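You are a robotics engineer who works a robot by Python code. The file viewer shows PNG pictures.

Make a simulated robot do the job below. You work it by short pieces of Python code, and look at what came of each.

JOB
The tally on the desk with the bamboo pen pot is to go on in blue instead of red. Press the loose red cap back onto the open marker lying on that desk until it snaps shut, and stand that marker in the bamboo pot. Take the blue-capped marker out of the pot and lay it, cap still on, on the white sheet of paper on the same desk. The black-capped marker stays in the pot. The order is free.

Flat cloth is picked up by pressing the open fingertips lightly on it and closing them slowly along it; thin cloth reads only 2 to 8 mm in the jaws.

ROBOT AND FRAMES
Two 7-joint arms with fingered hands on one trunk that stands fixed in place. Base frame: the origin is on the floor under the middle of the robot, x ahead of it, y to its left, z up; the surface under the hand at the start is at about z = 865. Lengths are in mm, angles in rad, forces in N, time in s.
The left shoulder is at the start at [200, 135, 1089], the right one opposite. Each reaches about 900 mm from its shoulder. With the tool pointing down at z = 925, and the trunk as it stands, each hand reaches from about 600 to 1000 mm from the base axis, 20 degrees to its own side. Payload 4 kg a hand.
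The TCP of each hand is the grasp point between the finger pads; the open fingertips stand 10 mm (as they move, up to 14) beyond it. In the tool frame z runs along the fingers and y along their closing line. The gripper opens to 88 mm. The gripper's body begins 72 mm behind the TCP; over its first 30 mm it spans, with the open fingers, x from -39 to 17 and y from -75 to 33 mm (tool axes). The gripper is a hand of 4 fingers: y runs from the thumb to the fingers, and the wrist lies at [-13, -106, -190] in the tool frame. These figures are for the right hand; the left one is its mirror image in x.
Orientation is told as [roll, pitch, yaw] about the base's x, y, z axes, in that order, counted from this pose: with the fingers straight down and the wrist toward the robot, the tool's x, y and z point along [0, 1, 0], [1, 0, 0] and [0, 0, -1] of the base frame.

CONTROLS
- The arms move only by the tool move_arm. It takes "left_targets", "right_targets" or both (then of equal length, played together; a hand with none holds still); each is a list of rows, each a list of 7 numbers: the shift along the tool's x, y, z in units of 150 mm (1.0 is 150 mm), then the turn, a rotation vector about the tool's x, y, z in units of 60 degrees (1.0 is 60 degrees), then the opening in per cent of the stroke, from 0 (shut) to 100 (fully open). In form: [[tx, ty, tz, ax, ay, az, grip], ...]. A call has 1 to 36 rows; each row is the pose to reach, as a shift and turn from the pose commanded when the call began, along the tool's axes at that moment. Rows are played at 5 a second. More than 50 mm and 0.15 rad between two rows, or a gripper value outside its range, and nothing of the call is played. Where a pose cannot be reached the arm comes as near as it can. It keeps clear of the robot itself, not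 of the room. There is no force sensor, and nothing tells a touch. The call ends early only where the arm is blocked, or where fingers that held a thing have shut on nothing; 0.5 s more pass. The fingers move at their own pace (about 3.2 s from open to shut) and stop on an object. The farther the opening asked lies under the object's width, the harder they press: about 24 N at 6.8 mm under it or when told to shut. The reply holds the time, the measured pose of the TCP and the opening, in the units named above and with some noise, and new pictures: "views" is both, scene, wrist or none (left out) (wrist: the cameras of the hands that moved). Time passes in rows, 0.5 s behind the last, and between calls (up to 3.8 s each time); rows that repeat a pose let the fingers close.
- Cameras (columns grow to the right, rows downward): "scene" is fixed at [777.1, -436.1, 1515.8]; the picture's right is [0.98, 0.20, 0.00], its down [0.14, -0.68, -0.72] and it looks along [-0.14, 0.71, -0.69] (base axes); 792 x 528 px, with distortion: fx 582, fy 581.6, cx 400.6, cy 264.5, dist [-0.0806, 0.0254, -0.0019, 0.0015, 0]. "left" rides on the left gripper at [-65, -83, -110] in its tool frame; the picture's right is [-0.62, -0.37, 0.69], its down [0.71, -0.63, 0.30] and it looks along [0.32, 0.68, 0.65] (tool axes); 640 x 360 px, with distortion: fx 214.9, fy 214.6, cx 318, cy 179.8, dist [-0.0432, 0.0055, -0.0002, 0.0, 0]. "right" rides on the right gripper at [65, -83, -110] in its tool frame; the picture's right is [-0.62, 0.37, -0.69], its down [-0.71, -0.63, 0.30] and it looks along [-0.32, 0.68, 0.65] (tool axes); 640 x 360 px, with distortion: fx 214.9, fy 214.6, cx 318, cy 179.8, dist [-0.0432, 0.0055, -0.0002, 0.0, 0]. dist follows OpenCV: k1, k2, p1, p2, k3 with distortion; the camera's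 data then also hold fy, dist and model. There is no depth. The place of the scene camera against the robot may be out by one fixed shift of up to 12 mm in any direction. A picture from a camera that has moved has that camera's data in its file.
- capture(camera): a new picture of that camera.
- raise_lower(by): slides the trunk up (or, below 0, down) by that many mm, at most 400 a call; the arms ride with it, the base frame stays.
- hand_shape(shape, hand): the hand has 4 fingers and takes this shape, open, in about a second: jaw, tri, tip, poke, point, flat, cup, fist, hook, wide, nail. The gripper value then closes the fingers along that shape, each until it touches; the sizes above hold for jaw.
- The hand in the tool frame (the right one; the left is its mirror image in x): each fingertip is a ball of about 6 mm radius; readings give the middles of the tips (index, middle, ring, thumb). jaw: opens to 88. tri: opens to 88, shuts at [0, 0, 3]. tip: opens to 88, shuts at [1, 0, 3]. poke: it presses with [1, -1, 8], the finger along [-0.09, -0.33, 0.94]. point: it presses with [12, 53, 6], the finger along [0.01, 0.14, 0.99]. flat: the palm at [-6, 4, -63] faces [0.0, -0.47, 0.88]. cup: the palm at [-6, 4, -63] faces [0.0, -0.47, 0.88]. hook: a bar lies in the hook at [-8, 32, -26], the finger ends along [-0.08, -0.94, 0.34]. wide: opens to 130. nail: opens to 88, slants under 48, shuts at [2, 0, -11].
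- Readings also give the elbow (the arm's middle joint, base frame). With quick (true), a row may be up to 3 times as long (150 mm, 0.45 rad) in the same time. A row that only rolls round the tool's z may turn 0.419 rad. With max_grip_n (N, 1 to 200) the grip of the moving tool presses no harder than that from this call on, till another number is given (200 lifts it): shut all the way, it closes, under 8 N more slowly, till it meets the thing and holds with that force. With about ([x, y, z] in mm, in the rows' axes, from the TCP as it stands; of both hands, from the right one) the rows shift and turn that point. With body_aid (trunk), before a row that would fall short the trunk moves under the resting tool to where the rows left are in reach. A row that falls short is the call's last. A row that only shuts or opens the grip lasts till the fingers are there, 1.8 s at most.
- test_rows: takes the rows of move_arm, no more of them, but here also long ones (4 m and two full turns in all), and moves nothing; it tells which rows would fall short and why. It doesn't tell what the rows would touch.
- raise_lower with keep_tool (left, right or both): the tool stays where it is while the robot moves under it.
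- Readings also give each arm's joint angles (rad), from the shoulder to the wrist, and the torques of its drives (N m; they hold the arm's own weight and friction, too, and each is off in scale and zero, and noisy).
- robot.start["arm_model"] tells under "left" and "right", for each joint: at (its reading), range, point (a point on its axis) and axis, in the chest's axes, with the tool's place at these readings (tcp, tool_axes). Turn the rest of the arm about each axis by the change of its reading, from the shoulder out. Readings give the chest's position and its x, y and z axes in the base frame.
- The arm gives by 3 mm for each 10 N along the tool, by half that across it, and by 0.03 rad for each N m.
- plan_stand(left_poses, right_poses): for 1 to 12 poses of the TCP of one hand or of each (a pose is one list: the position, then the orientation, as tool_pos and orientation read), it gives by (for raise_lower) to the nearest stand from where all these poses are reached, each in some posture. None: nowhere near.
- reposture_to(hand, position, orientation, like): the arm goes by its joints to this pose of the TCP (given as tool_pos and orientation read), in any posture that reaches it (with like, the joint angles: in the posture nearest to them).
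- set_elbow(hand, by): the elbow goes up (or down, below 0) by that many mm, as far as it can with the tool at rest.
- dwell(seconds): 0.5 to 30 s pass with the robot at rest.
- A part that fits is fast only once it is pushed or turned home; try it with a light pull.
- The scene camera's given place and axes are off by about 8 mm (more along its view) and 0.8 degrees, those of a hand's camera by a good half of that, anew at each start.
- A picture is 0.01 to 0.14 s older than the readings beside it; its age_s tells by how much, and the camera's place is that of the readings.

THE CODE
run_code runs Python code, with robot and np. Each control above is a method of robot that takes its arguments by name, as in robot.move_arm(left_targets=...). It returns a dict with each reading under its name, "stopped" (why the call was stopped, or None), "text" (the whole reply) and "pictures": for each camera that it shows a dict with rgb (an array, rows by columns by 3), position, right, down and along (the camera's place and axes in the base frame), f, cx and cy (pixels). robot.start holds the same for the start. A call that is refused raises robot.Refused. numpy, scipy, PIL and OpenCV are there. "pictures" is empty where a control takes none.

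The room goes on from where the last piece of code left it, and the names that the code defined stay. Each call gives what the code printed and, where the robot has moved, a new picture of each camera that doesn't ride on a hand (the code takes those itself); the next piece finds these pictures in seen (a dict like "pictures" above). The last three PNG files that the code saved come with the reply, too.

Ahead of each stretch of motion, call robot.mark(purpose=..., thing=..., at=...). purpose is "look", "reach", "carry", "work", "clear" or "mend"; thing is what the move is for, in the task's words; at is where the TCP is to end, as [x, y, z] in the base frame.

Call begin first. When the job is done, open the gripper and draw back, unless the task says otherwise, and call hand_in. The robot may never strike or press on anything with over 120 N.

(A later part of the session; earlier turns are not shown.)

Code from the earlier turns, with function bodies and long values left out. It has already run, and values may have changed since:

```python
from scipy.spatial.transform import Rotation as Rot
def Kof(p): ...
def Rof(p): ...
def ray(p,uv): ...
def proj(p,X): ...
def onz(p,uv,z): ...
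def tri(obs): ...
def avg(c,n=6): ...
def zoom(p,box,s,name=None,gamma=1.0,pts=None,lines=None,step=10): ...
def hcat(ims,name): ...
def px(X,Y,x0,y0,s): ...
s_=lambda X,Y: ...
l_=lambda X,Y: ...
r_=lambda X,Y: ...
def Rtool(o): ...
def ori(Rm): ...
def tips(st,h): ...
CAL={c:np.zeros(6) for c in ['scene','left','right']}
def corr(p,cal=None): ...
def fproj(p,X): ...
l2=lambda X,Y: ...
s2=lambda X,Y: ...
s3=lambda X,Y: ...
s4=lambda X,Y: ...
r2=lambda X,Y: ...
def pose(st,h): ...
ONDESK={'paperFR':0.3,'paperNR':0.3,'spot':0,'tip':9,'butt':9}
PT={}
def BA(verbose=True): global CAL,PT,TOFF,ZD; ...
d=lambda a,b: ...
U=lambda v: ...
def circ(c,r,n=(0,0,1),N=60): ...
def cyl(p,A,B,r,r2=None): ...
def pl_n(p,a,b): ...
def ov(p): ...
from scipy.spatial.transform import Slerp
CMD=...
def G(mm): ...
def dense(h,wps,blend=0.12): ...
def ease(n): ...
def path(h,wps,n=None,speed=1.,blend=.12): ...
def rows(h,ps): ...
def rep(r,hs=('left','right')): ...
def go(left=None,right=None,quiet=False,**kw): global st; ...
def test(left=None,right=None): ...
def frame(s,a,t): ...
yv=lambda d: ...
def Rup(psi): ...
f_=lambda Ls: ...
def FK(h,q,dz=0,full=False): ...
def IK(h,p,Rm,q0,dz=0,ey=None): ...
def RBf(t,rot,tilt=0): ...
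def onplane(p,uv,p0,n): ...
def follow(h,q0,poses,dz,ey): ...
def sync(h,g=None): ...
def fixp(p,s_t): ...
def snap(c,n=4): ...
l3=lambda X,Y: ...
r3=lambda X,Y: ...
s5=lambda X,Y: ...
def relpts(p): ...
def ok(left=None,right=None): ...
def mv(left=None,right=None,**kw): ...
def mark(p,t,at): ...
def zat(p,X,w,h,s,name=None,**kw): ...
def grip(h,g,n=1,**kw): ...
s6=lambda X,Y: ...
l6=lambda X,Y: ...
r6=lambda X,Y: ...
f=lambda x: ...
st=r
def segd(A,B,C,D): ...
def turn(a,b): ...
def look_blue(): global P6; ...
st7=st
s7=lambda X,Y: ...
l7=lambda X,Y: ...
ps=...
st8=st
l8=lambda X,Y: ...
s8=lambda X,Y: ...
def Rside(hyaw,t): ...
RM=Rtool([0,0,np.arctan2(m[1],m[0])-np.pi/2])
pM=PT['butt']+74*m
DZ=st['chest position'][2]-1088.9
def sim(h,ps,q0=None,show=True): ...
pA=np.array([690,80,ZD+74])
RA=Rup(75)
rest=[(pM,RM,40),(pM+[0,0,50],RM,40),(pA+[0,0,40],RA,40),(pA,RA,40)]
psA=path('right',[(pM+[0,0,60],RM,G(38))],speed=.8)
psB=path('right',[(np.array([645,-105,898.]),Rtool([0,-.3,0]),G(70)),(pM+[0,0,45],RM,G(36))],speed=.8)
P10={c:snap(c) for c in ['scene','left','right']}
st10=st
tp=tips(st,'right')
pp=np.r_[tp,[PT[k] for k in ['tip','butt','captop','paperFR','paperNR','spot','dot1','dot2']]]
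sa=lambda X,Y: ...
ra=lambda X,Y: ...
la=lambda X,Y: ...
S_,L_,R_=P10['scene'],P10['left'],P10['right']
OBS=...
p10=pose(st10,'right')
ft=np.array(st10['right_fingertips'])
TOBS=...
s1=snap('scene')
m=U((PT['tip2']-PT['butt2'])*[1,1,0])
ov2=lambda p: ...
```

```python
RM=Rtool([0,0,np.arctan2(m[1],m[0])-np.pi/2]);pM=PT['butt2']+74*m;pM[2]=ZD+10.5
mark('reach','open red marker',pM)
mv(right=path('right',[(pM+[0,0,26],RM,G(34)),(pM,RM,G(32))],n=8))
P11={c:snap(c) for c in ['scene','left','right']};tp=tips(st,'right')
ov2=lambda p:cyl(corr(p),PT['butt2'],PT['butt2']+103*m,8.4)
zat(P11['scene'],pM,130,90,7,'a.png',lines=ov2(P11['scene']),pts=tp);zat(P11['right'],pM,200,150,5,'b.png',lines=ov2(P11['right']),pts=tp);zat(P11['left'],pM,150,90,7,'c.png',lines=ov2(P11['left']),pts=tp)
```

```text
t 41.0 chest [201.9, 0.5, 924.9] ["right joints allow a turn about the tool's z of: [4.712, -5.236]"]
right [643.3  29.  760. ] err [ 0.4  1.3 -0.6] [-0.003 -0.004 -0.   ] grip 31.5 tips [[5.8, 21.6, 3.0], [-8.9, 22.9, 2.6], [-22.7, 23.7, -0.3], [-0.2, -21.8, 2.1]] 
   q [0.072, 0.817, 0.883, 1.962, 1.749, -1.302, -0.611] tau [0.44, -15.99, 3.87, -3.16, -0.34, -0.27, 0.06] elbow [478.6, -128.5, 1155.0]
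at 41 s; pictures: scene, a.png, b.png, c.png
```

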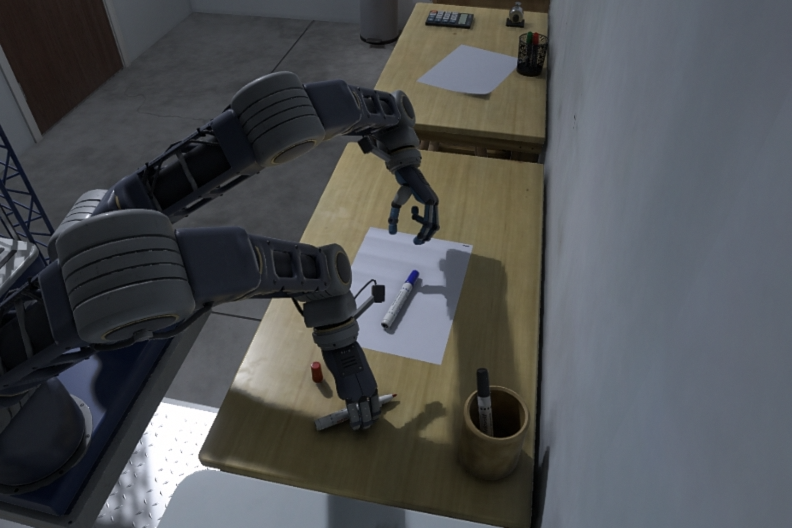

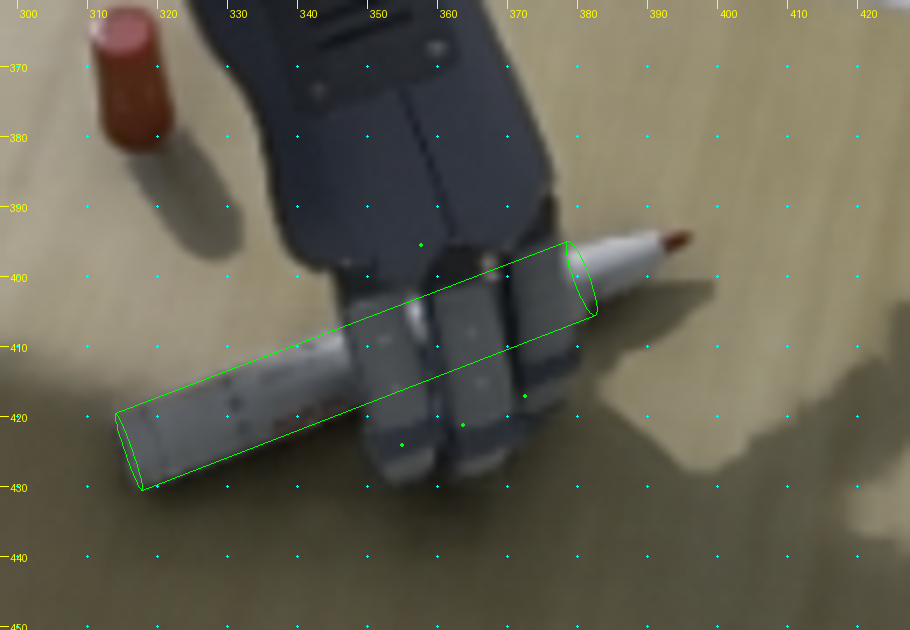

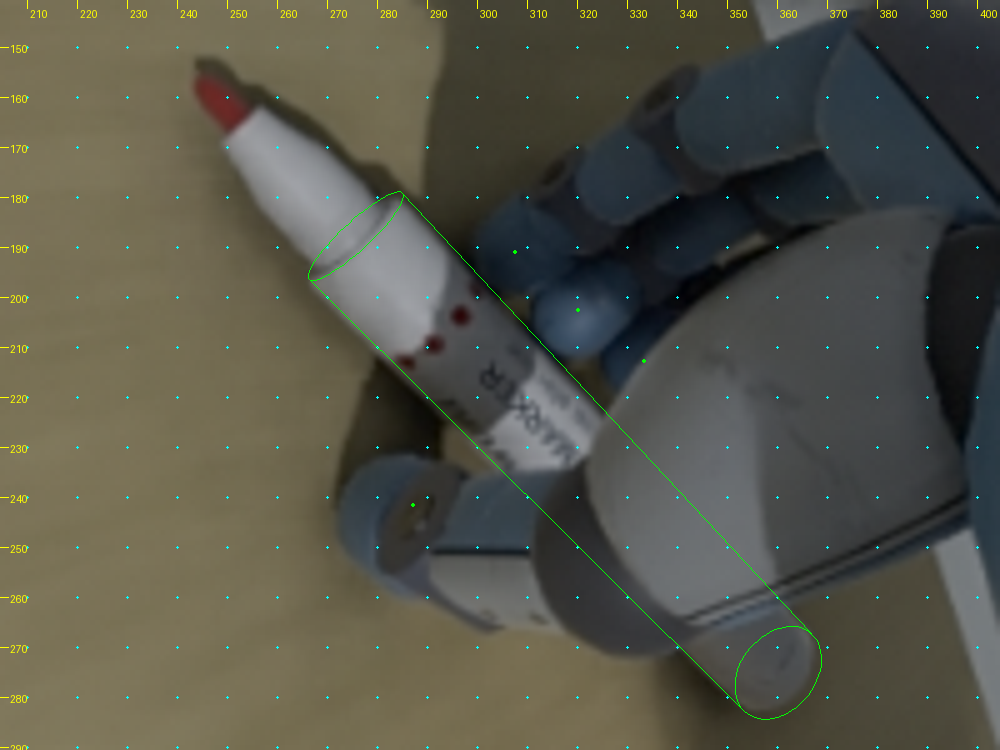

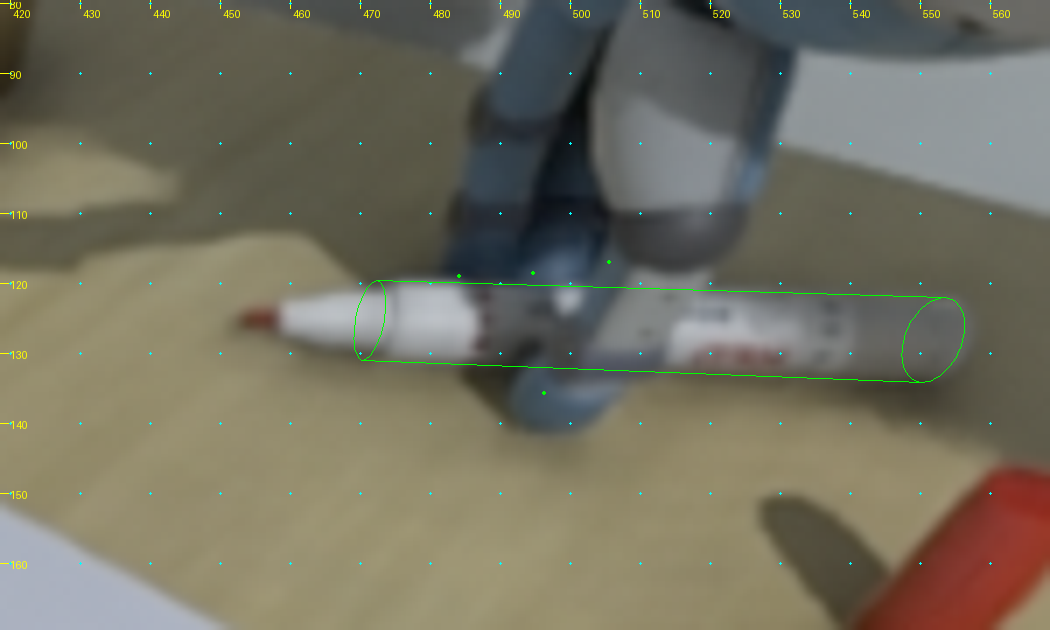

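```python
grip('right',0,max_grip_n=12)
P12={c:snap(c) for c in ['right']};tp=tips(st,'right')
zat(P12['right'],pM,200,150,5,'b.png',lines=ov2(P12['right']),pts=tp)
pA=np.array([740,108,ZD+74]);RA=Rup(70)
half=Slerp([0,1],Rot.from_matrix([RM,RA]))(.5)
for pm in [(680,60,880),(700,120,880),(740,60,920),(660,20,880)]:
  for rv in [(0,0,0),(0,0,.5),(0,0,-.5),(.4,0,0),(-.4,0,0),(0,.4,0),(0,-.4,0)]:
    w=[(pM+[0,0,40],RM,0),(np.array(pm,float),(Rot.from_rotvec(rv)*half).as_matrix(),0),(pA+[0,0,30],RA,0),(pA,RA,0)]
    q=sim('right',w,show=False);print(pm,rv,q.round(2),FK('right',q,DZ,True)[2][3].round())
```

```text
t 42.7 chest [202.0, 0.5, 924.9] ["right joints allow a turn about the tool's z of: [4.712, -5.236]"]
right [643.4  29.  760. ] err [ 0.5  1.3 -0.6] [-0.003 -0.004 -0.   ] grip 10.5 tips [[4.9, 11.0, 2.3], [-9.5, 10.1, 2.3], [-23.0, 8.3, 1.0], [1.2, -13.1, 2.1]] 
   q [0.072, 0.817, 0.883, 1.962, 1.749, -1.302, -0.613] tau [0.07, -15.55, 3.83, -3.53, -0.29, -0.28, 0.05] elbow [478.6, -128.5, 1155.0]
(680, 60, 880) (0, 0, 0) [ 0.64  1.5   1.17  2.1  -0.44 -0.95  0.47] [ 509. -324.  936.]
(680, 60, 880) (0, 0, 0.5) [ 0.76  1.99  1.51  2.1  -0.23 -0.76 -0.22] [ 464. -334.  777.]
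(680, 60, 880) (0, 0, -0.5) [ 0.45  1.19  0.86  2.1  -0.47 -1.13  0.9 ] [ 522. -257. 1037.]
(680, 60, 880) (0.4, 0, 0) [ 0.66  1.54  1.2   2.1  -0.43 -0.93  0.42] [ 507. -328.  923.]
(680, 60, 880) (-0.4, 0, 0) [ 0.63  1.48  1.15  2.1  -0.44 -0.96  0.5 ] [ 511. -321.  943.]
(680, 60, 880) (0, 0.4, 0) [ 0.7   1.65  1.28  2.1  -0.4  -0.88  0.28] [ 498. -337.  888.]
(680, 60, 880) (0, -0.4, 0) [ 0.52  1.29  0.97  2.1  -0.47 -1.07  0.77] [ 520. -284. 1007.]
(700, 120, 880) (0, 0, 0) [ 0.62  1.46  1.13  2.1  -0.45 -0.97  0.53] [ 512. -317.  951.]
(700, 120, 880) (0, 0, 0.5) [ 0.76  1.94  1.47  2.1  -0.26 -0.77 -0.15] [ 469. -337.  792.]
(700, 120, 880) (0, 0, -0.5) [ 0.42  1.16  0.83  2.1  -0.46 -1.15  0.94] [ 523. -249. 1045.]
(700, 120, 880) (0.4, 0, 0) [ 0.63  1.48  1.15  2.1  -0.44 -0.96  0.51] [ 511. -321.  943.]
(700, 120, 880) (-0.4, 0, 0) [ 0.62  1.45  1.13  2.1  -0.45 -0.98  0.54] [ 513. -316.  953.]
(700, 120, 880) (0, 0.4, 0) [ 0.68  1.6   1.24  2.1  -0.41 -0.9   0.34] [ 502. -334.  903.]
(700, 120, 880) (0, -0.4, 0) [ 0.5   1.25  0.94  2.1  -0.47 -1.09  0.81] [ 521. -276. 1017.]
(740, 60, 920) (0, 0, 0) [ 0.67  1.58  1.23  2.1  -0.42 -0.91  0.37] [ 504. -332.  909.]
(740, 60, 920) (0, 0, 0.5) [ 0.76  2.05  1.55  2.1  -0.19 -0.74 -0.32] [ 457. -329.  759.]
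(740, 60, 920) (0, 0, -0.5) [ 0.49  1.24  0.92  2.1  -0.47 -1.1   0.83] [ 522. -272. 1022.]
(740, 60, 920) (0.4, 0, 0) [ 0.69  1.63  1.26  2.1  -0.41 -0.89  0.31] [ 500. -336.  894.]
(740, 60, 920) (-0.4, 0, 0) [ 0.66  1.55  1.21  2.1  -0.43 -0.92  0.41] [ 506. -330.  918.]
(740, 60, 920) (0, 0.4, 0) [ 0.71  1.68  1.3   2.1  -0.39 -0.87  0.23] [ 495. -339.  876.]
(740, 60, 920) (0, -0.4, 0) [ 0.58  1.37  1.06  2.1  -0.46 -1.02  0.65] [ 517. -303.  979.]
(660, 20, 880) (0, 0, 0) [ 0.65  1.53  1.19  2.1  -0.43 -0.94  0.44] [ 507. -327.  927.]
(660, 20, 880) (0, 0, 0.5) [ 0.76  2.02  1.52  2.1  -0.21 -0.75 -0.27] [ 461. -331.  768.]
(660, 20, 880) (0, 0, -0.5) [ 0.46  1.2   0.88  2.1  -0.47 -1.12  0.88] [ 522. -262. 1033.]
(660, 20, 880) (0.4, 0, 0) [ 0.67  1.58  1.23  2.1  -0.42 -0.91  0.37] [ 504. -332.  910.]
(660, 20, 880) (-0.4, 0, 0) [ 0.64  1.5   1.16  2.1  -0.44 -0.95  0.48] [ 510. -323.  937.]
(660, 20, 880) (0, 0.4, 0) [ 0.7   1.67  1.29  2.1  -0.39 -0.87  0.24] [ 496. -339.  879.]
(660, 20, 880) (0, -0.4, 0) [ 0.54  1.3   0.99  2.1  -0.47 -1.06  0.74] [ 520. -288. 1001.]
at 43 s; pictures: scene, b.png
```

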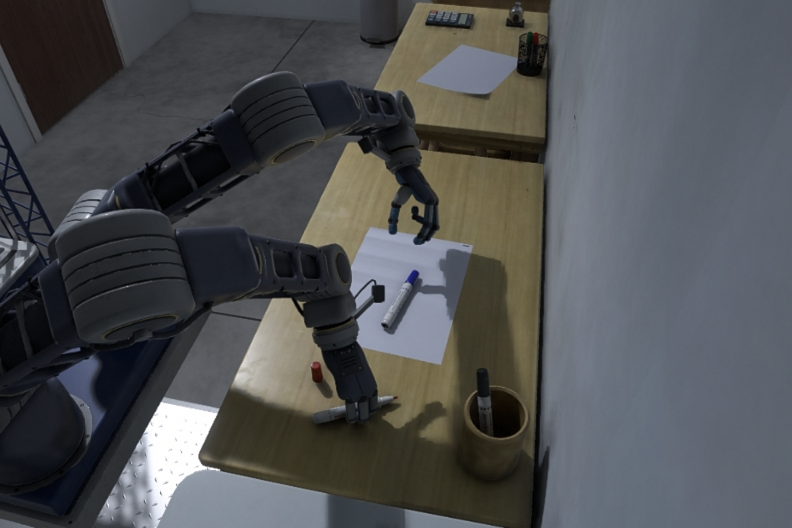

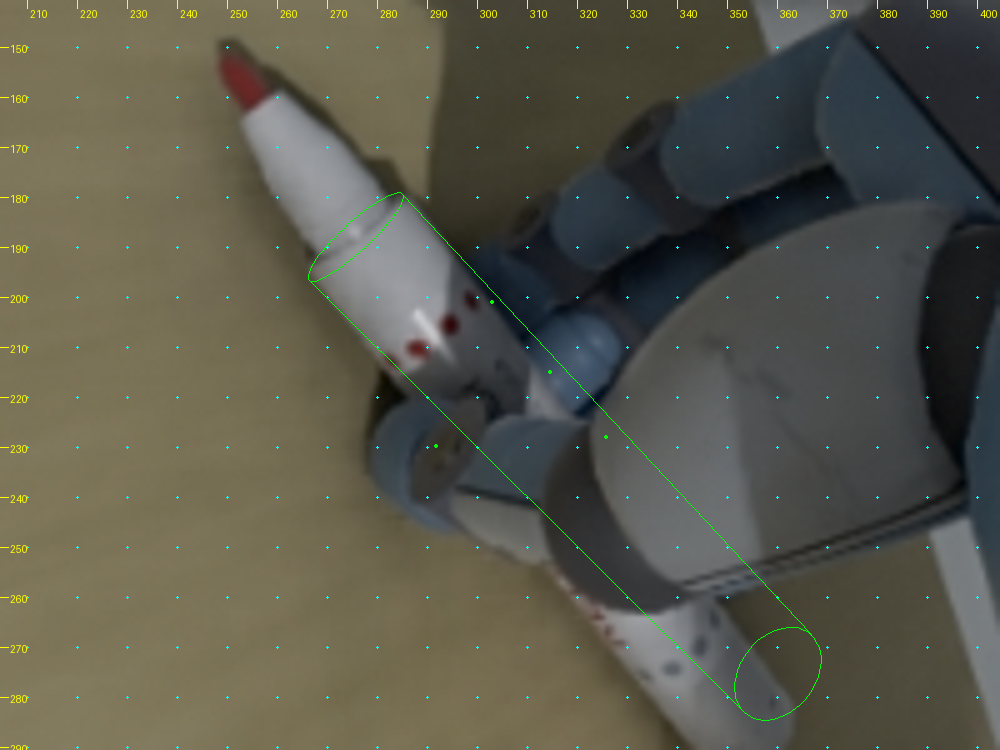

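```python
P12={c:snap(c) for c in ['scene','left','right']};st12=st
_,_,pts,ax=FK('right',st['right_joint angles'],DZ,True);W=pts[5]-[0,0,2.4]
Sc=corr(P12['scene'])
zat(P12['scene'],W,160,160,6,'a.png',lines=cyl(Sc,W-33*ax[5],W+33*ax[5],33)+cyl(Sc,W+45*ax[6],W+95*ax[6],35))
zoom(Sc,(300,380,410,440),10,'b.png',.7);zoom(corr(P12['right']),(230,130,390,320),6,'c.png',.7)
for mids in [[((690,70,870),Rup(36))],[((690,70,870),Rup(20))],[((690,70,870),(Rot.from_rotvec([0,-.4,-.5])*half).as_matrix())],[((690,90,870),(Rot.from_rotvec([0,-.5,-.8])*half).as_matrix())]]:
    w=[(pM+[0,0,40],RM,0)]+[(np.array(a_,float),b_,0) for a_,b_ in mids]+[(pA+[0,0,30],RA,0),(pA,RA,0)]
    q=sim('right',w,show=False);f_=FK('right',q,DZ,True);print(q.round(2),f_[2][3].round(),f_[3][5])
```

```text
[ 0.25  1.03  0.61  2.1  -0.44 -1.25  1.16] [ 520. -193. 1086.] [-0.499  0.768  0.402]
[ 0.11  0.96  0.44  2.1  -0.41 -1.31  1.3 ] [ 515. -154. 1104.] [-0.524  0.807  0.272]
[ 0.3   1.06  0.68  2.1  -0.45 -1.22  1.09] [ 521. -211. 1075.] [-0.483  0.744  0.461]
[ 0.16  0.98  0.49  2.1  -0.42 -1.29  1.25] [ 517. -166. 1099.] [-0.517  0.797  0.313]
at 43 s; pictures: a.png, b.png, c.png
```

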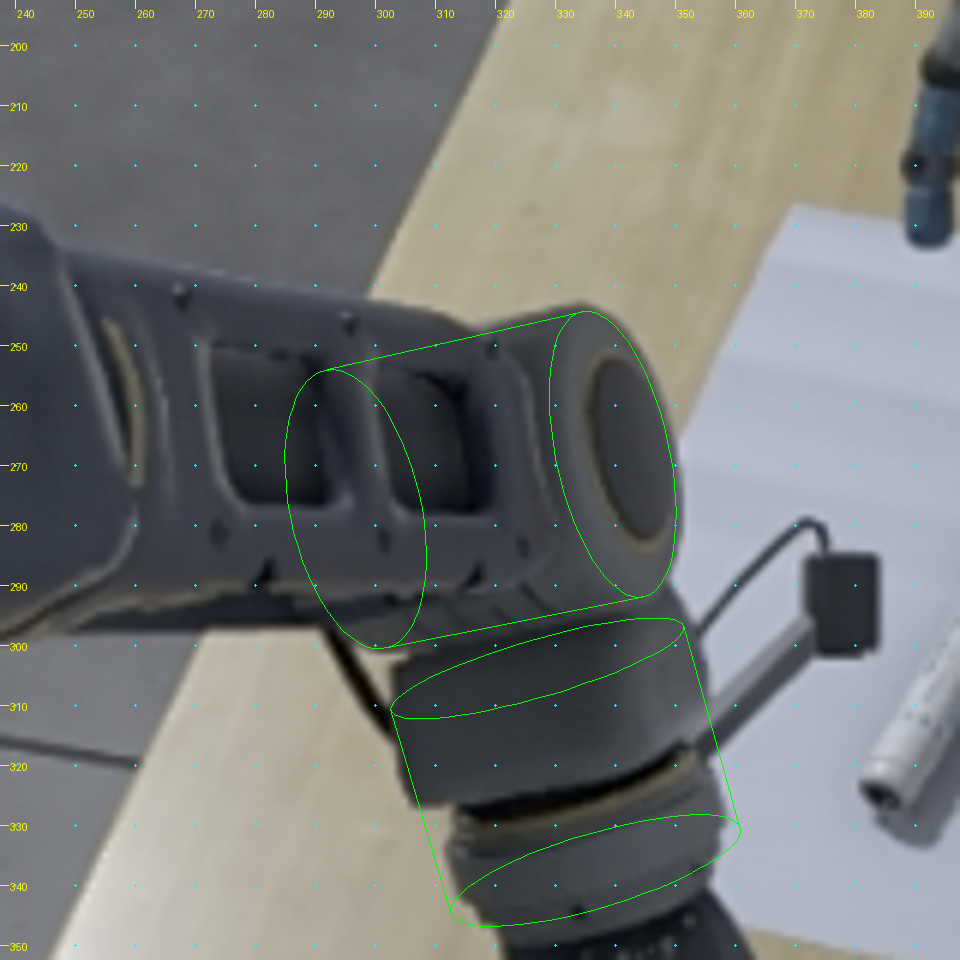

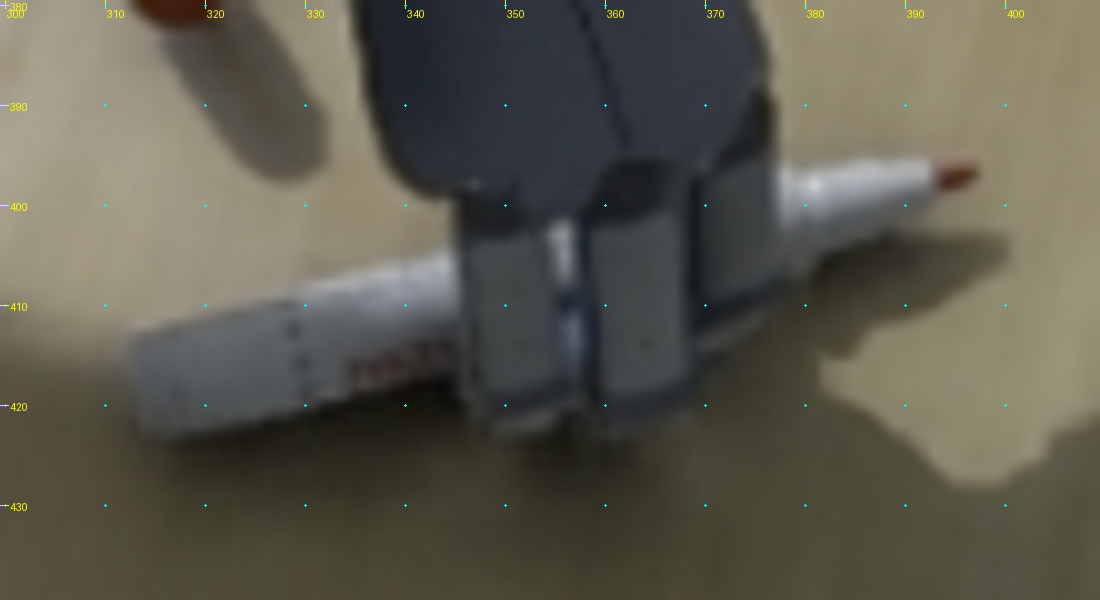

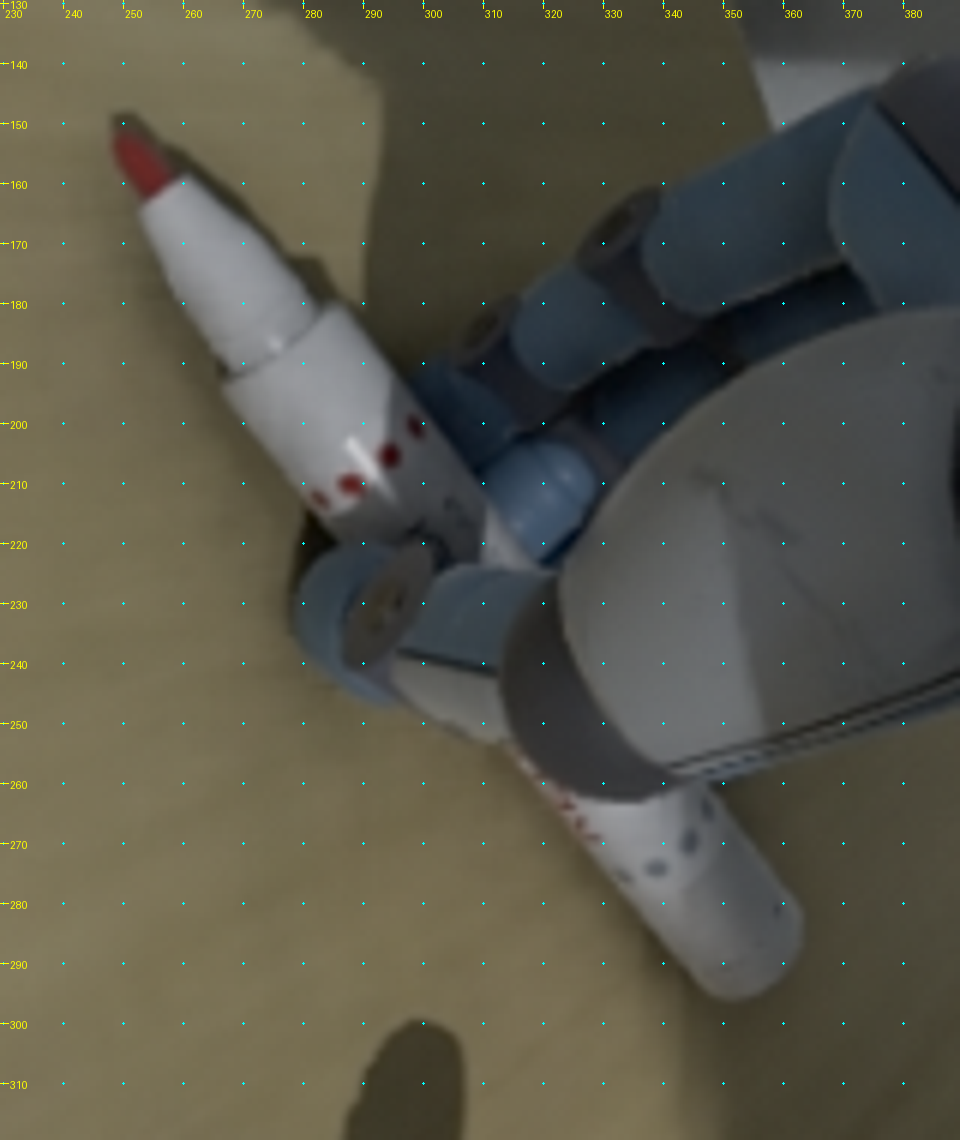

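```python
Sc,Rc=corr(P12['scene']),corr(P12['right'])
T_,e1=tri([(Sc,px(978,173,300,380,10)),(Rc,px(119,134,230,130,6))]);B_,e2=tri([(Sc,px(146,388,300,380,10)),(Rc,px(752,945,230,130,6))])
t,Rm=pose(st,'right');tipT=Rm.T@(T_-t);butT=Rm.T@(B_-t);aR=U(tipT-butT);print(T_,e1,B_,e2,tipT,butT,aR,np.linalg.norm(tipT-butT))
axis=U(np.array([0,0,1.])+np.tan(np.radians(2))*yv(41))
RA=turn(Rup(70)@aR,axis)@Rup(70);foot=np.array([738,106,ZD+.3]);pA=foot-RA@butT
psR=path('right',[(pM+[0,0,35],RM,0),(np.array([705,75,885.]),Rup(8),0),(pA+[0,0,22],RA,0)],speed=.9,blend=.1)
q=np.array(st['right_joint angles'])
for p_ in psR+[(pA,RA,0)]:
    q=sim('right',[p_],q,False);f_=FK('right',q,DZ,True);print(p_[0].round(),'butt',(p_[0]+p_[1]@butT).round(),'wr',(p_[0]+p_[1]@[-13,-106,-190]).round(),'el',f_[2][3].round(),f_[3][5][2].round(2),q[3].round(2))
test(right=psR+[(pA,RA,0)])
```

```text
[691.051  56.913 757.899] [1.4, 1.4] [577.446  -5.514 758.224] [0.3, 0.3] [54.953  5.442  2.183] [-73.641 -10.889   1.648] [0.992 0.126 0.004] 129.6276503166129
[643.  28. 767.] butt [577.  -7. 765.] wr [570. 106. 957.] el [ 479. -128. 1158.] 0.35 1.96
[643.  28. 784.] butt [577.  -6. 782.] wr [569. 106. 974.] el [ 470. -131. 1168.] 0.37 1.96
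[646.  30. 794.] butt [580.  -3. 786.] wr [560. 104. 980.] el [ 462. -131. 1177.] 0.41 1.98
[651.  33. 803.] butt [585.   3. 787.] wr [548. 102. 983.] el [ 454. -130. 1185.] 0.44 2.02
[655.  37. 812.] butt [590.   8. 789.] wr [537. 101. 984.] el [ 447. -128. 1191.] 0.47 2.06
[659.  40. 819.] butt [597.  15. 788.] wr [525. 101. 980.] el [ 443. -124. 1195.] 0.49 2.1
[664.  43. 825.] butt [604.  21. 787.] wr [515. 102. 974.] el [ 441. -119. 1196.] 0.51 2.13
[668.  47. 832.] butt [612.  28. 786.] wr [506. 103. 966.] el [ 441. -113. 1195.] 0.51 2.15
[673.  50. 838.] butt [622.  35. 786.] wr [499. 106. 957.] el [ 444. -107. 1193.] 0.51 2.17
[677.  54. 845.] butt [632.  42. 787.] wr [493. 110. 947.] el [ 448.  -99. 1188.] 0.51 2.18
[682.  57. 851.] butt [642.  49. 788.] wr [489. 114. 936.] el [ 454.  -91. 1181.] 0.5 2.18
[686.  61. 858.] butt [654.  57. 791.] wr [487. 120. 924.] el [ 460.  -82. 1173.] 0.49 2.17
[691.  64. 864.] butt [665.  64. 794.] wr [487. 126. 912.] el [ 466.  -73. 1164.] 0.49 2.16
[695.  67. 870.] butt [677.  71. 798.] wr [489. 134. 899.] el [ 473.  -64. 1154.] 0.48 2.13
[699.  71. 875.] butt [688.  77. 802.] wr [492. 137. 888.] el [ 478.  -57. 1145.] 0.48 2.11
[704.  74. 878.] butt [697.  82. 804.] wr [494. 135. 878.] el [ 482.  -54. 1139.] 0.48 2.11
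[708.  77. 878.] butt [704.  86. 805.] wr [496. 128. 870.] el [ 485.  -54. 1135.] 0.47 2.12
[712.  81. 877.] butt [710.  90. 803.] wr [497. 114. 862.] el [ 487.  -58. 1134.] 0.45 2.14
[716.  84. 874.] butt [714.  92. 800.] wr [499.  93. 856.] el [ 487.  -66. 1136.] 0.43 2.18
[720.  87. 869.] butt [717.  95. 795.] wr [503.  71. 851.] el [ 488.  -75. 1138.] 0.4 2.21
[723.  91. 865.] butt [721.  97. 791.] wr [510.  49. 846.] el [ 489.  -85. 1138.] 0.37 2.23
[727.  94. 861.] butt [724.  99. 787.] wr [521.  27. 841.] el [ 491.  -94. 1138.] 0.34 2.23
[731.  97. 857.] butt [728. 101. 783.] wr [534.   7. 837.] el [ 494. -105. 1136.] 0.3 2.21
[735. 100. 853.] butt [732. 103. 779.] wr [550. -13. 833.] el [ 496. -115. 1134.] 0.25 2.18
[738. 103. 850.] butt [735. 105. 775.] wr [565. -27. 830.] el [ 499. -122. 1131.] 0.2 2.14
[740. 105. 847.] butt [737. 106. 773.] wr [575. -36. 828.] el [ 501. -127. 1128.] 0.17 2.12
[741. 105. 847.] butt [738. 106. 772.] wr [578. -39. 827.] el [ 501. -128. 1127.] 0.15 2.11
[741. 105. 825.] butt [738. 106. 750.] wr [578. -39. 805.] el [ 513. -127. 1108.] 0.17 2.09
every row is in reach
right fingertips at the last pose, as now bent (base frame): [[751.0, 105.0, 831.0], [751.0, 105.0, 816.0], [750.0, 103.0, 803.0], [729.0, 112.0, 824.0]]
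at 43 s; pictures: scene
```

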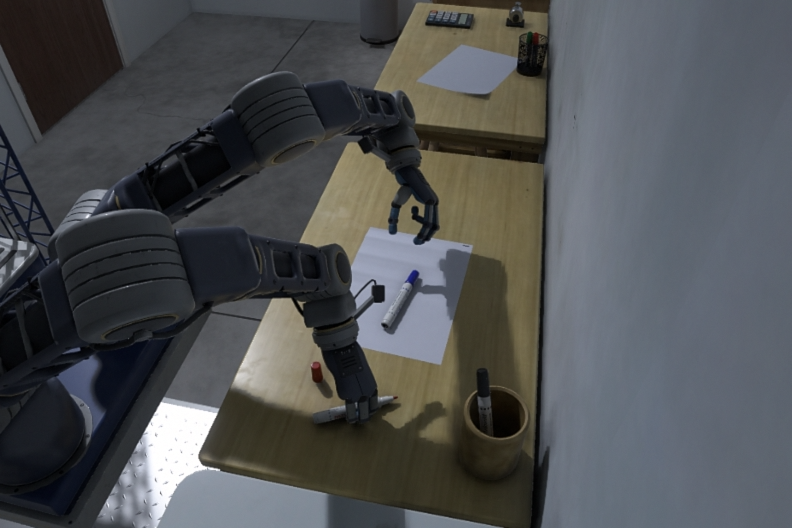

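```python
mark('carry','open red marker',pA)
mv(right=psR)
P13={c:snap(c) for c in ['scene','left','right']};st13=st
t,Rm=pose(st,'right');T_=t+Rm@tipT;B_=t+Rm@butT
ovm=lambda p:cyl(corr(p),B_,B_+103*U(T_-B_),8.4)
zoom(corr(P13['scene']),(270,270,510,460),5,'a.png',.7,lines=ovm(P13['scene']),pts=[T_])
zoom(corr(P13['right']),(210,130,400,320),5,'b.png',.7,lines=ovm(P13['right']),pts=[T_])
zoom(corr(P13['left']),(340,0,640,200),5,'c.png',.7,lines=ovm(P13['left']),pts=[T_])
```

```text
t 48.6 chest [202.0, 0.2, 922.3] ["right joints allow a turn about the tool's z of: [4.189, -5.236]"]
right [742.1 105.1 846.5] err [ 1.4 -0.2 -0.3] [-0.001 -0.002 -0.001] grip 9.5 tips [[5.3, 9.5, 4.0], [-8.6, 10.2, 3.5], [-22.4, 9.0, 0.6], [-0.4, -12.5, 2.0]] 
   q [-0.028, 0.864, 0.265, 2.114, -0.387, -1.375, 1.346] tau [0.25, -17.13, 1.82, -2.95, -0.17, -0.83, 0.04] elbow [496.5, -116.8, 1131.6]
at 49 s; pictures: scene, a.png, b.png, c.png
```

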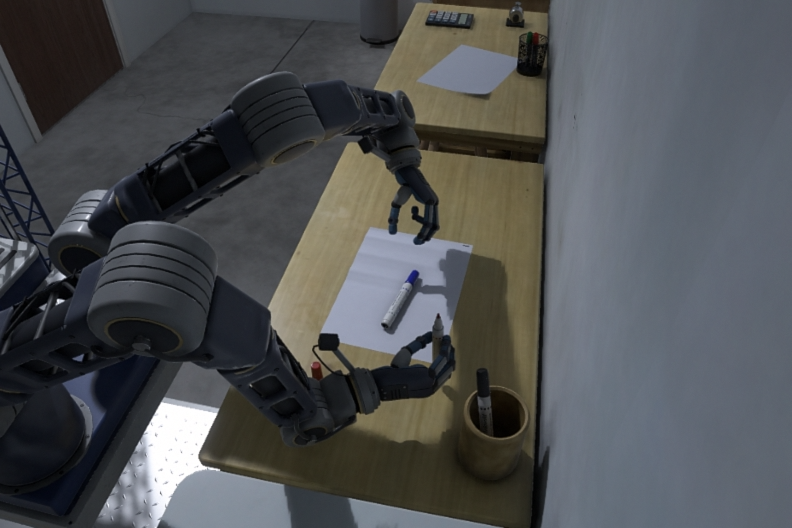

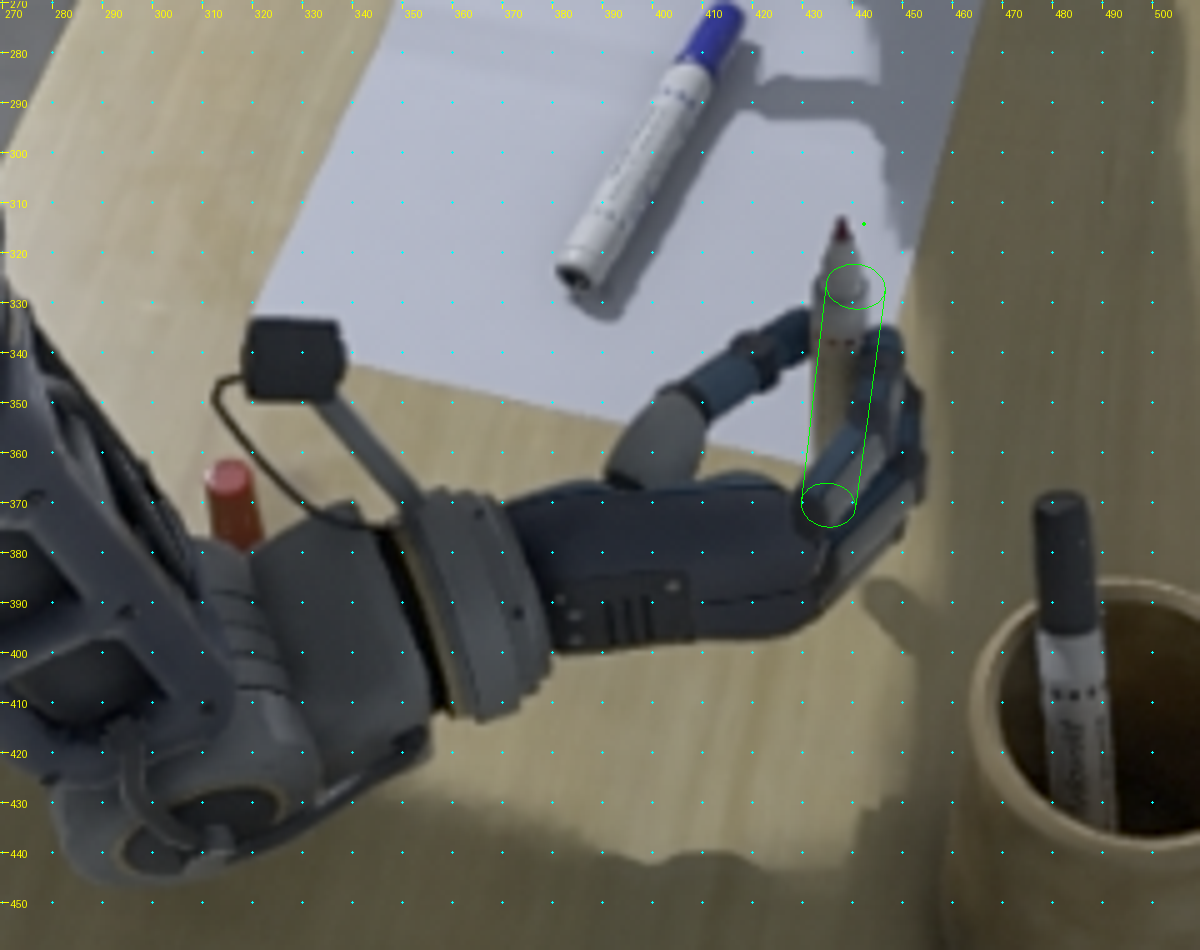

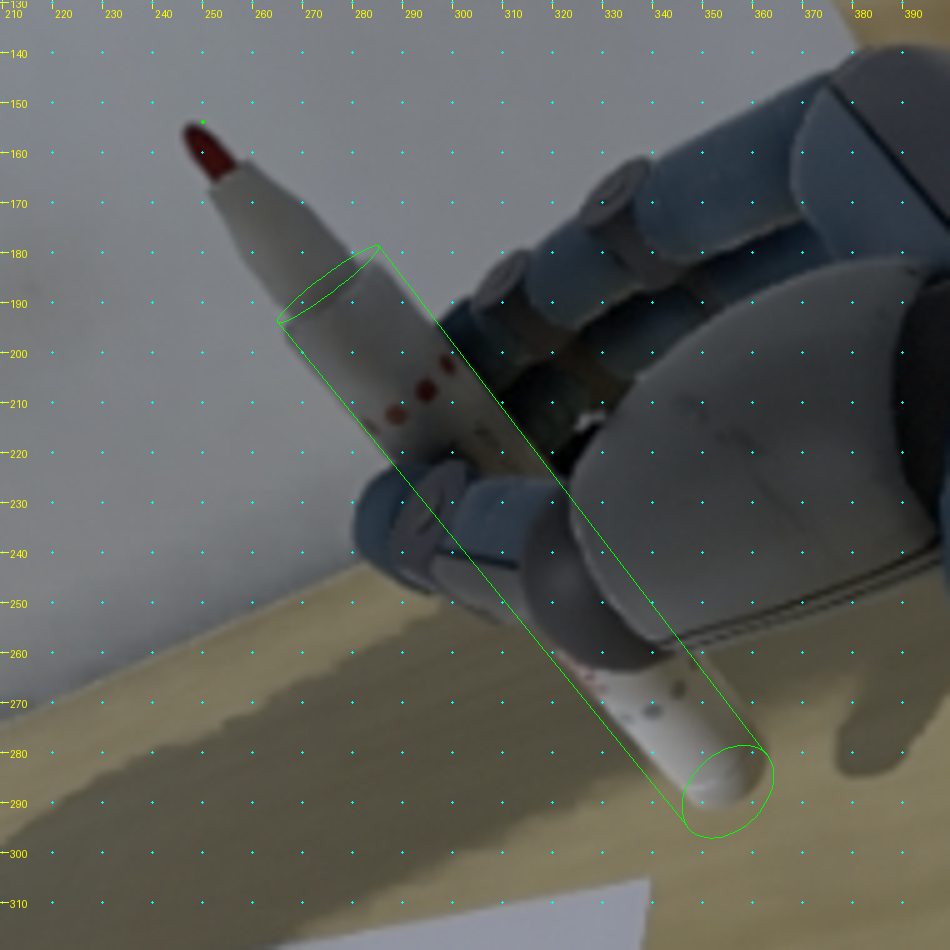

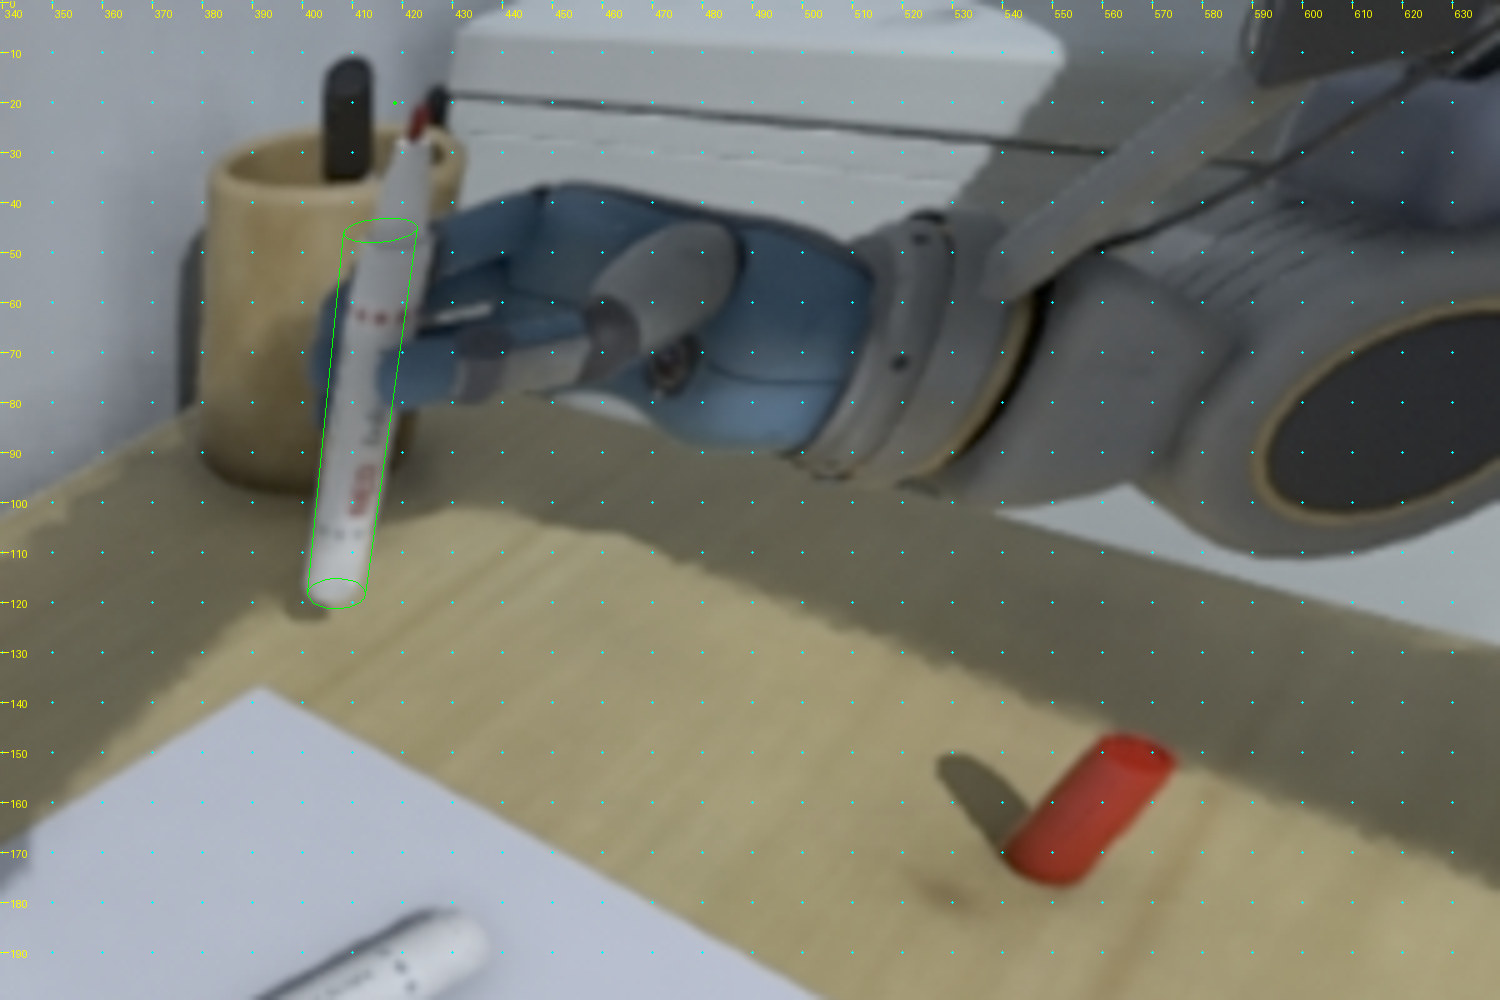

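```python
sb=lambda X,Y:px(X,Y,270,270,5);rb=lambda X,Y:px(X,Y,210,130,5);lb=lambda X,Y:px(X,Y,340,0,5)
S_,L_,R_=P13['scene'],P13['left'],P13['right']
OBS+=[(S_,'nib3',sb(842,229),.5),(R_,'nib3',rb(208,151),.5),(L_,'nib3',lb(419,123),.6),(R_,'butt3',rb(724,765),1.),(L_,'butt3',lb(335,592),1.),(S_,'sh3',sb(840,287),.7),(R_,'sh3',rb(327,292),.7),(L_,'sh3',lb(397,232),.7)]
BA(False)
print({k:PT[k].round(1) for k in ['nib3','sh3','butt3','captop']},ZD,{c:CAL[c]*[1,1,1,1e3,1e3,1e3] for c in CAL})
for n in ['nib3','sh3','butt3']: print(tri([(corr(o[0]),o[2]) for o in OBS if o[1]==n]))
t,Rm=pose(st,'right');ax_=U(PT['nib3']-PT['butt3']);aR=Rm.T@ax_;butT=Rm.T@(PT['butt3']-t);print(ax_,aR,butT,np.linalg.norm(PT['nib3']-PT['butt3']),np.linalg.norm(PT['sh3']-PT['butt3']))
RA=turn(ax_,np.array([0,0,1.]))@CMD['right'][1];pA=np.array([738,106,ZD-.3])-RA@butT;print(pA,pA+RA@[-13,-106,-190])
tC=62;Rcap=Rside(62,tC);aC=Rcap.T@[0,0,1.]
PINCH=np.array([0.3,0,1.5]);gC=PT['captop']-[0,0,14.5];pC=gC-Rcap@PINCH
pre=pC+30*yv(62)+[0,0,16]
psL=path('left',[(pre,Rcap,G(36))],speed=.7);n=len(psL)
psR=path('right',[(pA,RA,0)],n=n)
sim('left',psL+[(pC,Rcap,0)]);test(left=psL+[(pC,Rcap,30)],right=psR+[psR[-1]])
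for k,v in {'ringPIP':[32,28,-27],'palm':[39,15,-58],'flange':[48,-55,-125],'wrist':[13,-106,-190],'cam':[-65,-83,-110]}.items(): print(k,(pC+Rcap@v).round())
```

```text
{'nib3': array([737. , 107.4, 898.4]), 'sh3': array([738.1, 106.8, 874.9]), 'butt3': array([742. , 105.2, 774. ]), 'captop': array([559.4,  68.9, 786.7])} 750.1256033263844 {'scene': array([10.584, -3.019,  7.498,  4.596, -6.023,  2.587]), 'left': array([-3.25 , -1.338, -2.286,  0.31 ,  0.914,  5.167]), 'right': array([ 4.599,  2.319, -1.579,  0.116, -2.655,  5.446])}
(array([736.915, 107.632, 898.427]), [0.5, 0.3, 0.4])
(array([738.042, 106.869, 874.995]), [0.3, 0.2, 0.2])
(array([741.361, 105.271, 773.29 ]), [1.4, 1.4])
[-0.04   0.018  0.999] [ 0.997  0.069 -0.023] [-71.974  -8.259   1.941] 124.48078329327177 100.9955623978984
[741.189 104.541 822.213] [577.97  -39.057 806.584]
[649. 331. 839.] [ 0.14  0.94 -0.94  1.61  1.44  1.72 -1.52] [ 496.  208. 1119.]
[644. 317. 836.] [ 0.12  0.93 -0.94  1.65  1.43  1.73 -1.53] [ 496.  202. 1121.]
[637. 295. 832.] [ 0.09  0.92 -0.93  1.71  1.43  1.73 -1.55] [ 496.  192. 1124.]
[629. 269. 826.] [ 0.05  0.91 -0.91  1.77  1.42  1.73 -1.57] [ 496.  180. 1127.]
[620. 242. 820.] [ 0.02  0.9  -0.89  1.84  1.42  1.74 -1.58] [ 496.  170. 1129.]
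[612. 216. 815.] [-0.02  0.89 -0.87  1.9   1.43  1.74 -1.6 ] [ 497.  159. 1130.]
[604. 189. 809.] [-0.05  0.89 -0.84  1.95  1.44  1.74 -1.62] [ 497.  149. 1130.]
[595. 163. 803.] [-0.08  0.89 -0.81  2.    1.45  1.74 -1.64] [ 498.  139. 1129.]
[587. 136. 798.] [-0.11  0.89 -0.78  2.05  1.47  1.75 -1.65] [ 499.  129. 1128.]
[580. 114. 793.] [-0.13  0.9  -0.74  2.09  1.48  1.75 -1.67] [ 501.  120. 1125.]
[575. 101. 790.] [-0.15  0.91 -0.72  2.11  1.5   1.75 -1.68] [ 501.  115. 1124.]
[574.  96. 789.] [-0.15  0.91 -0.72  2.11  1.5   1.75 -1.68] [ 502.  114. 1123.]
[560.  70. 773.] [-0.2   0.92 -0.69  2.19  1.55  1.72 -1.74] [ 503.   99. 1118.]
every row is in reach
left fingertips at the last pose, as now bent (base frame): [[578.0, 53.0, 779.0], [581.0, 59.0, 766.0], [578.0, 117.0, 776.0], [537.0, 80.0, 771.0]]
right fingertips at the last pose, as now bent (base frame): [[751.0, 105.0, 828.0], [752.0, 105.0, 814.0], [751.0, 102.0, 800.0], [729.0, 111.0, 820.0]]
ringPIP [603.  91. 758.]
palm [606. 124. 766.]
flange [574. 213. 789.]
wrist [548. 273. 851.]
cam [518. 168. 882.]
at 49 s; pictures: scene
```

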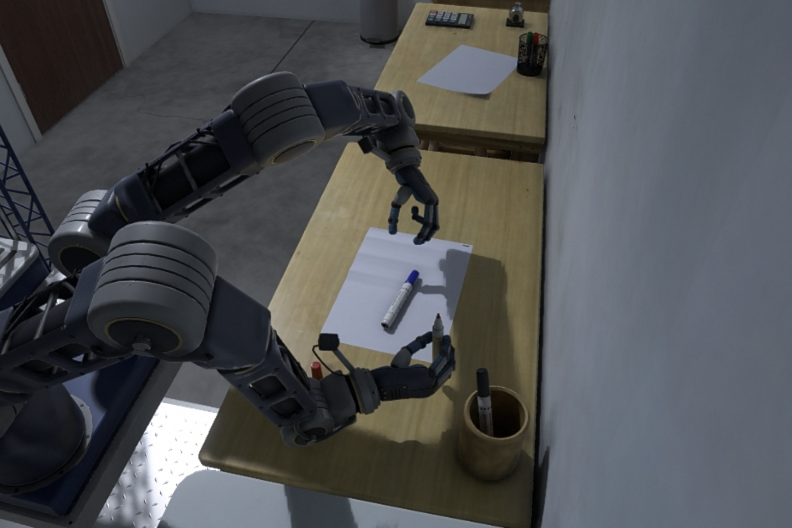

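```python
pA=pA+[0,0,.5];psR=path('right',[(pA,RA,0)],n=len(psL))
mark('reach','red cap',pC)
mv(left=psL,right=psR)
P14={c:snap(c) for c in ['scene','left','right']};st14=st
ovc=lambda p:cyl(corr(p),PT['captop'],[*PT['captop'][:2],ZD],7.2,8)
tp=tips(st,'left')
zoom(corr(P14['scene']),(270,270,510,460),5,'a.png',.7,pts=tp,lines=ovc(P14['scene']))
zoom(corr(P14['right']),(210,130,400,320),5,'b.png',.7)
zoom(corr(P14['left']),(220,60,480,300),5,'c.png',.7,lines=ovc(P14['left']),pts=tp)
```

```text
t 51.4 chest [201.9, 0.0, 922.3] ["left joints allow a turn about the tool's z of: [2.967, -1.571]", "right joints allow a turn about the tool's z of: [4.189, -5.061]"]
left [573.6  96.4 788.6] err [-0.4 -0.  -0.6] [ 0.001 -0.001 -0.002] grip 36.0 tips [[-7.8, 23.5, 2.1], [7.1, 23.6, 2.5], [21.3, -6.7, -46.4], [1.4, -24.7, 2.2]] 
   q [-0.093, 0.869, -0.641, 2.117, 1.47, 1.684, -1.681] tau [-0.19, -13.44, -2.19, -1.23, 0.24, 0.68, -0.03] elbow [497.0, 133.1, 1134.3]
right [740.2 105.  822.5] err [-1.   0.5 -0.2] [ 0.    -0.005 -0.004] grip 8.9 tips [[5.3, 9.5, 4.0], [-9.2, 9.9, 3.3], [-22.6, 8.0, 0.6], [0.9, -13.9, 3.0]] 
   q [-0.023, 0.923, 0.269, 2.098, -0.394, -1.391, 1.358] tau [0.22, -16.4, 1.22, -1.81, -0.07, -0.16, -0.07] elbow [508.6, -115.9, 1112.8]
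at 51 s; pictures: scene, a.png, b.png, c.png
```

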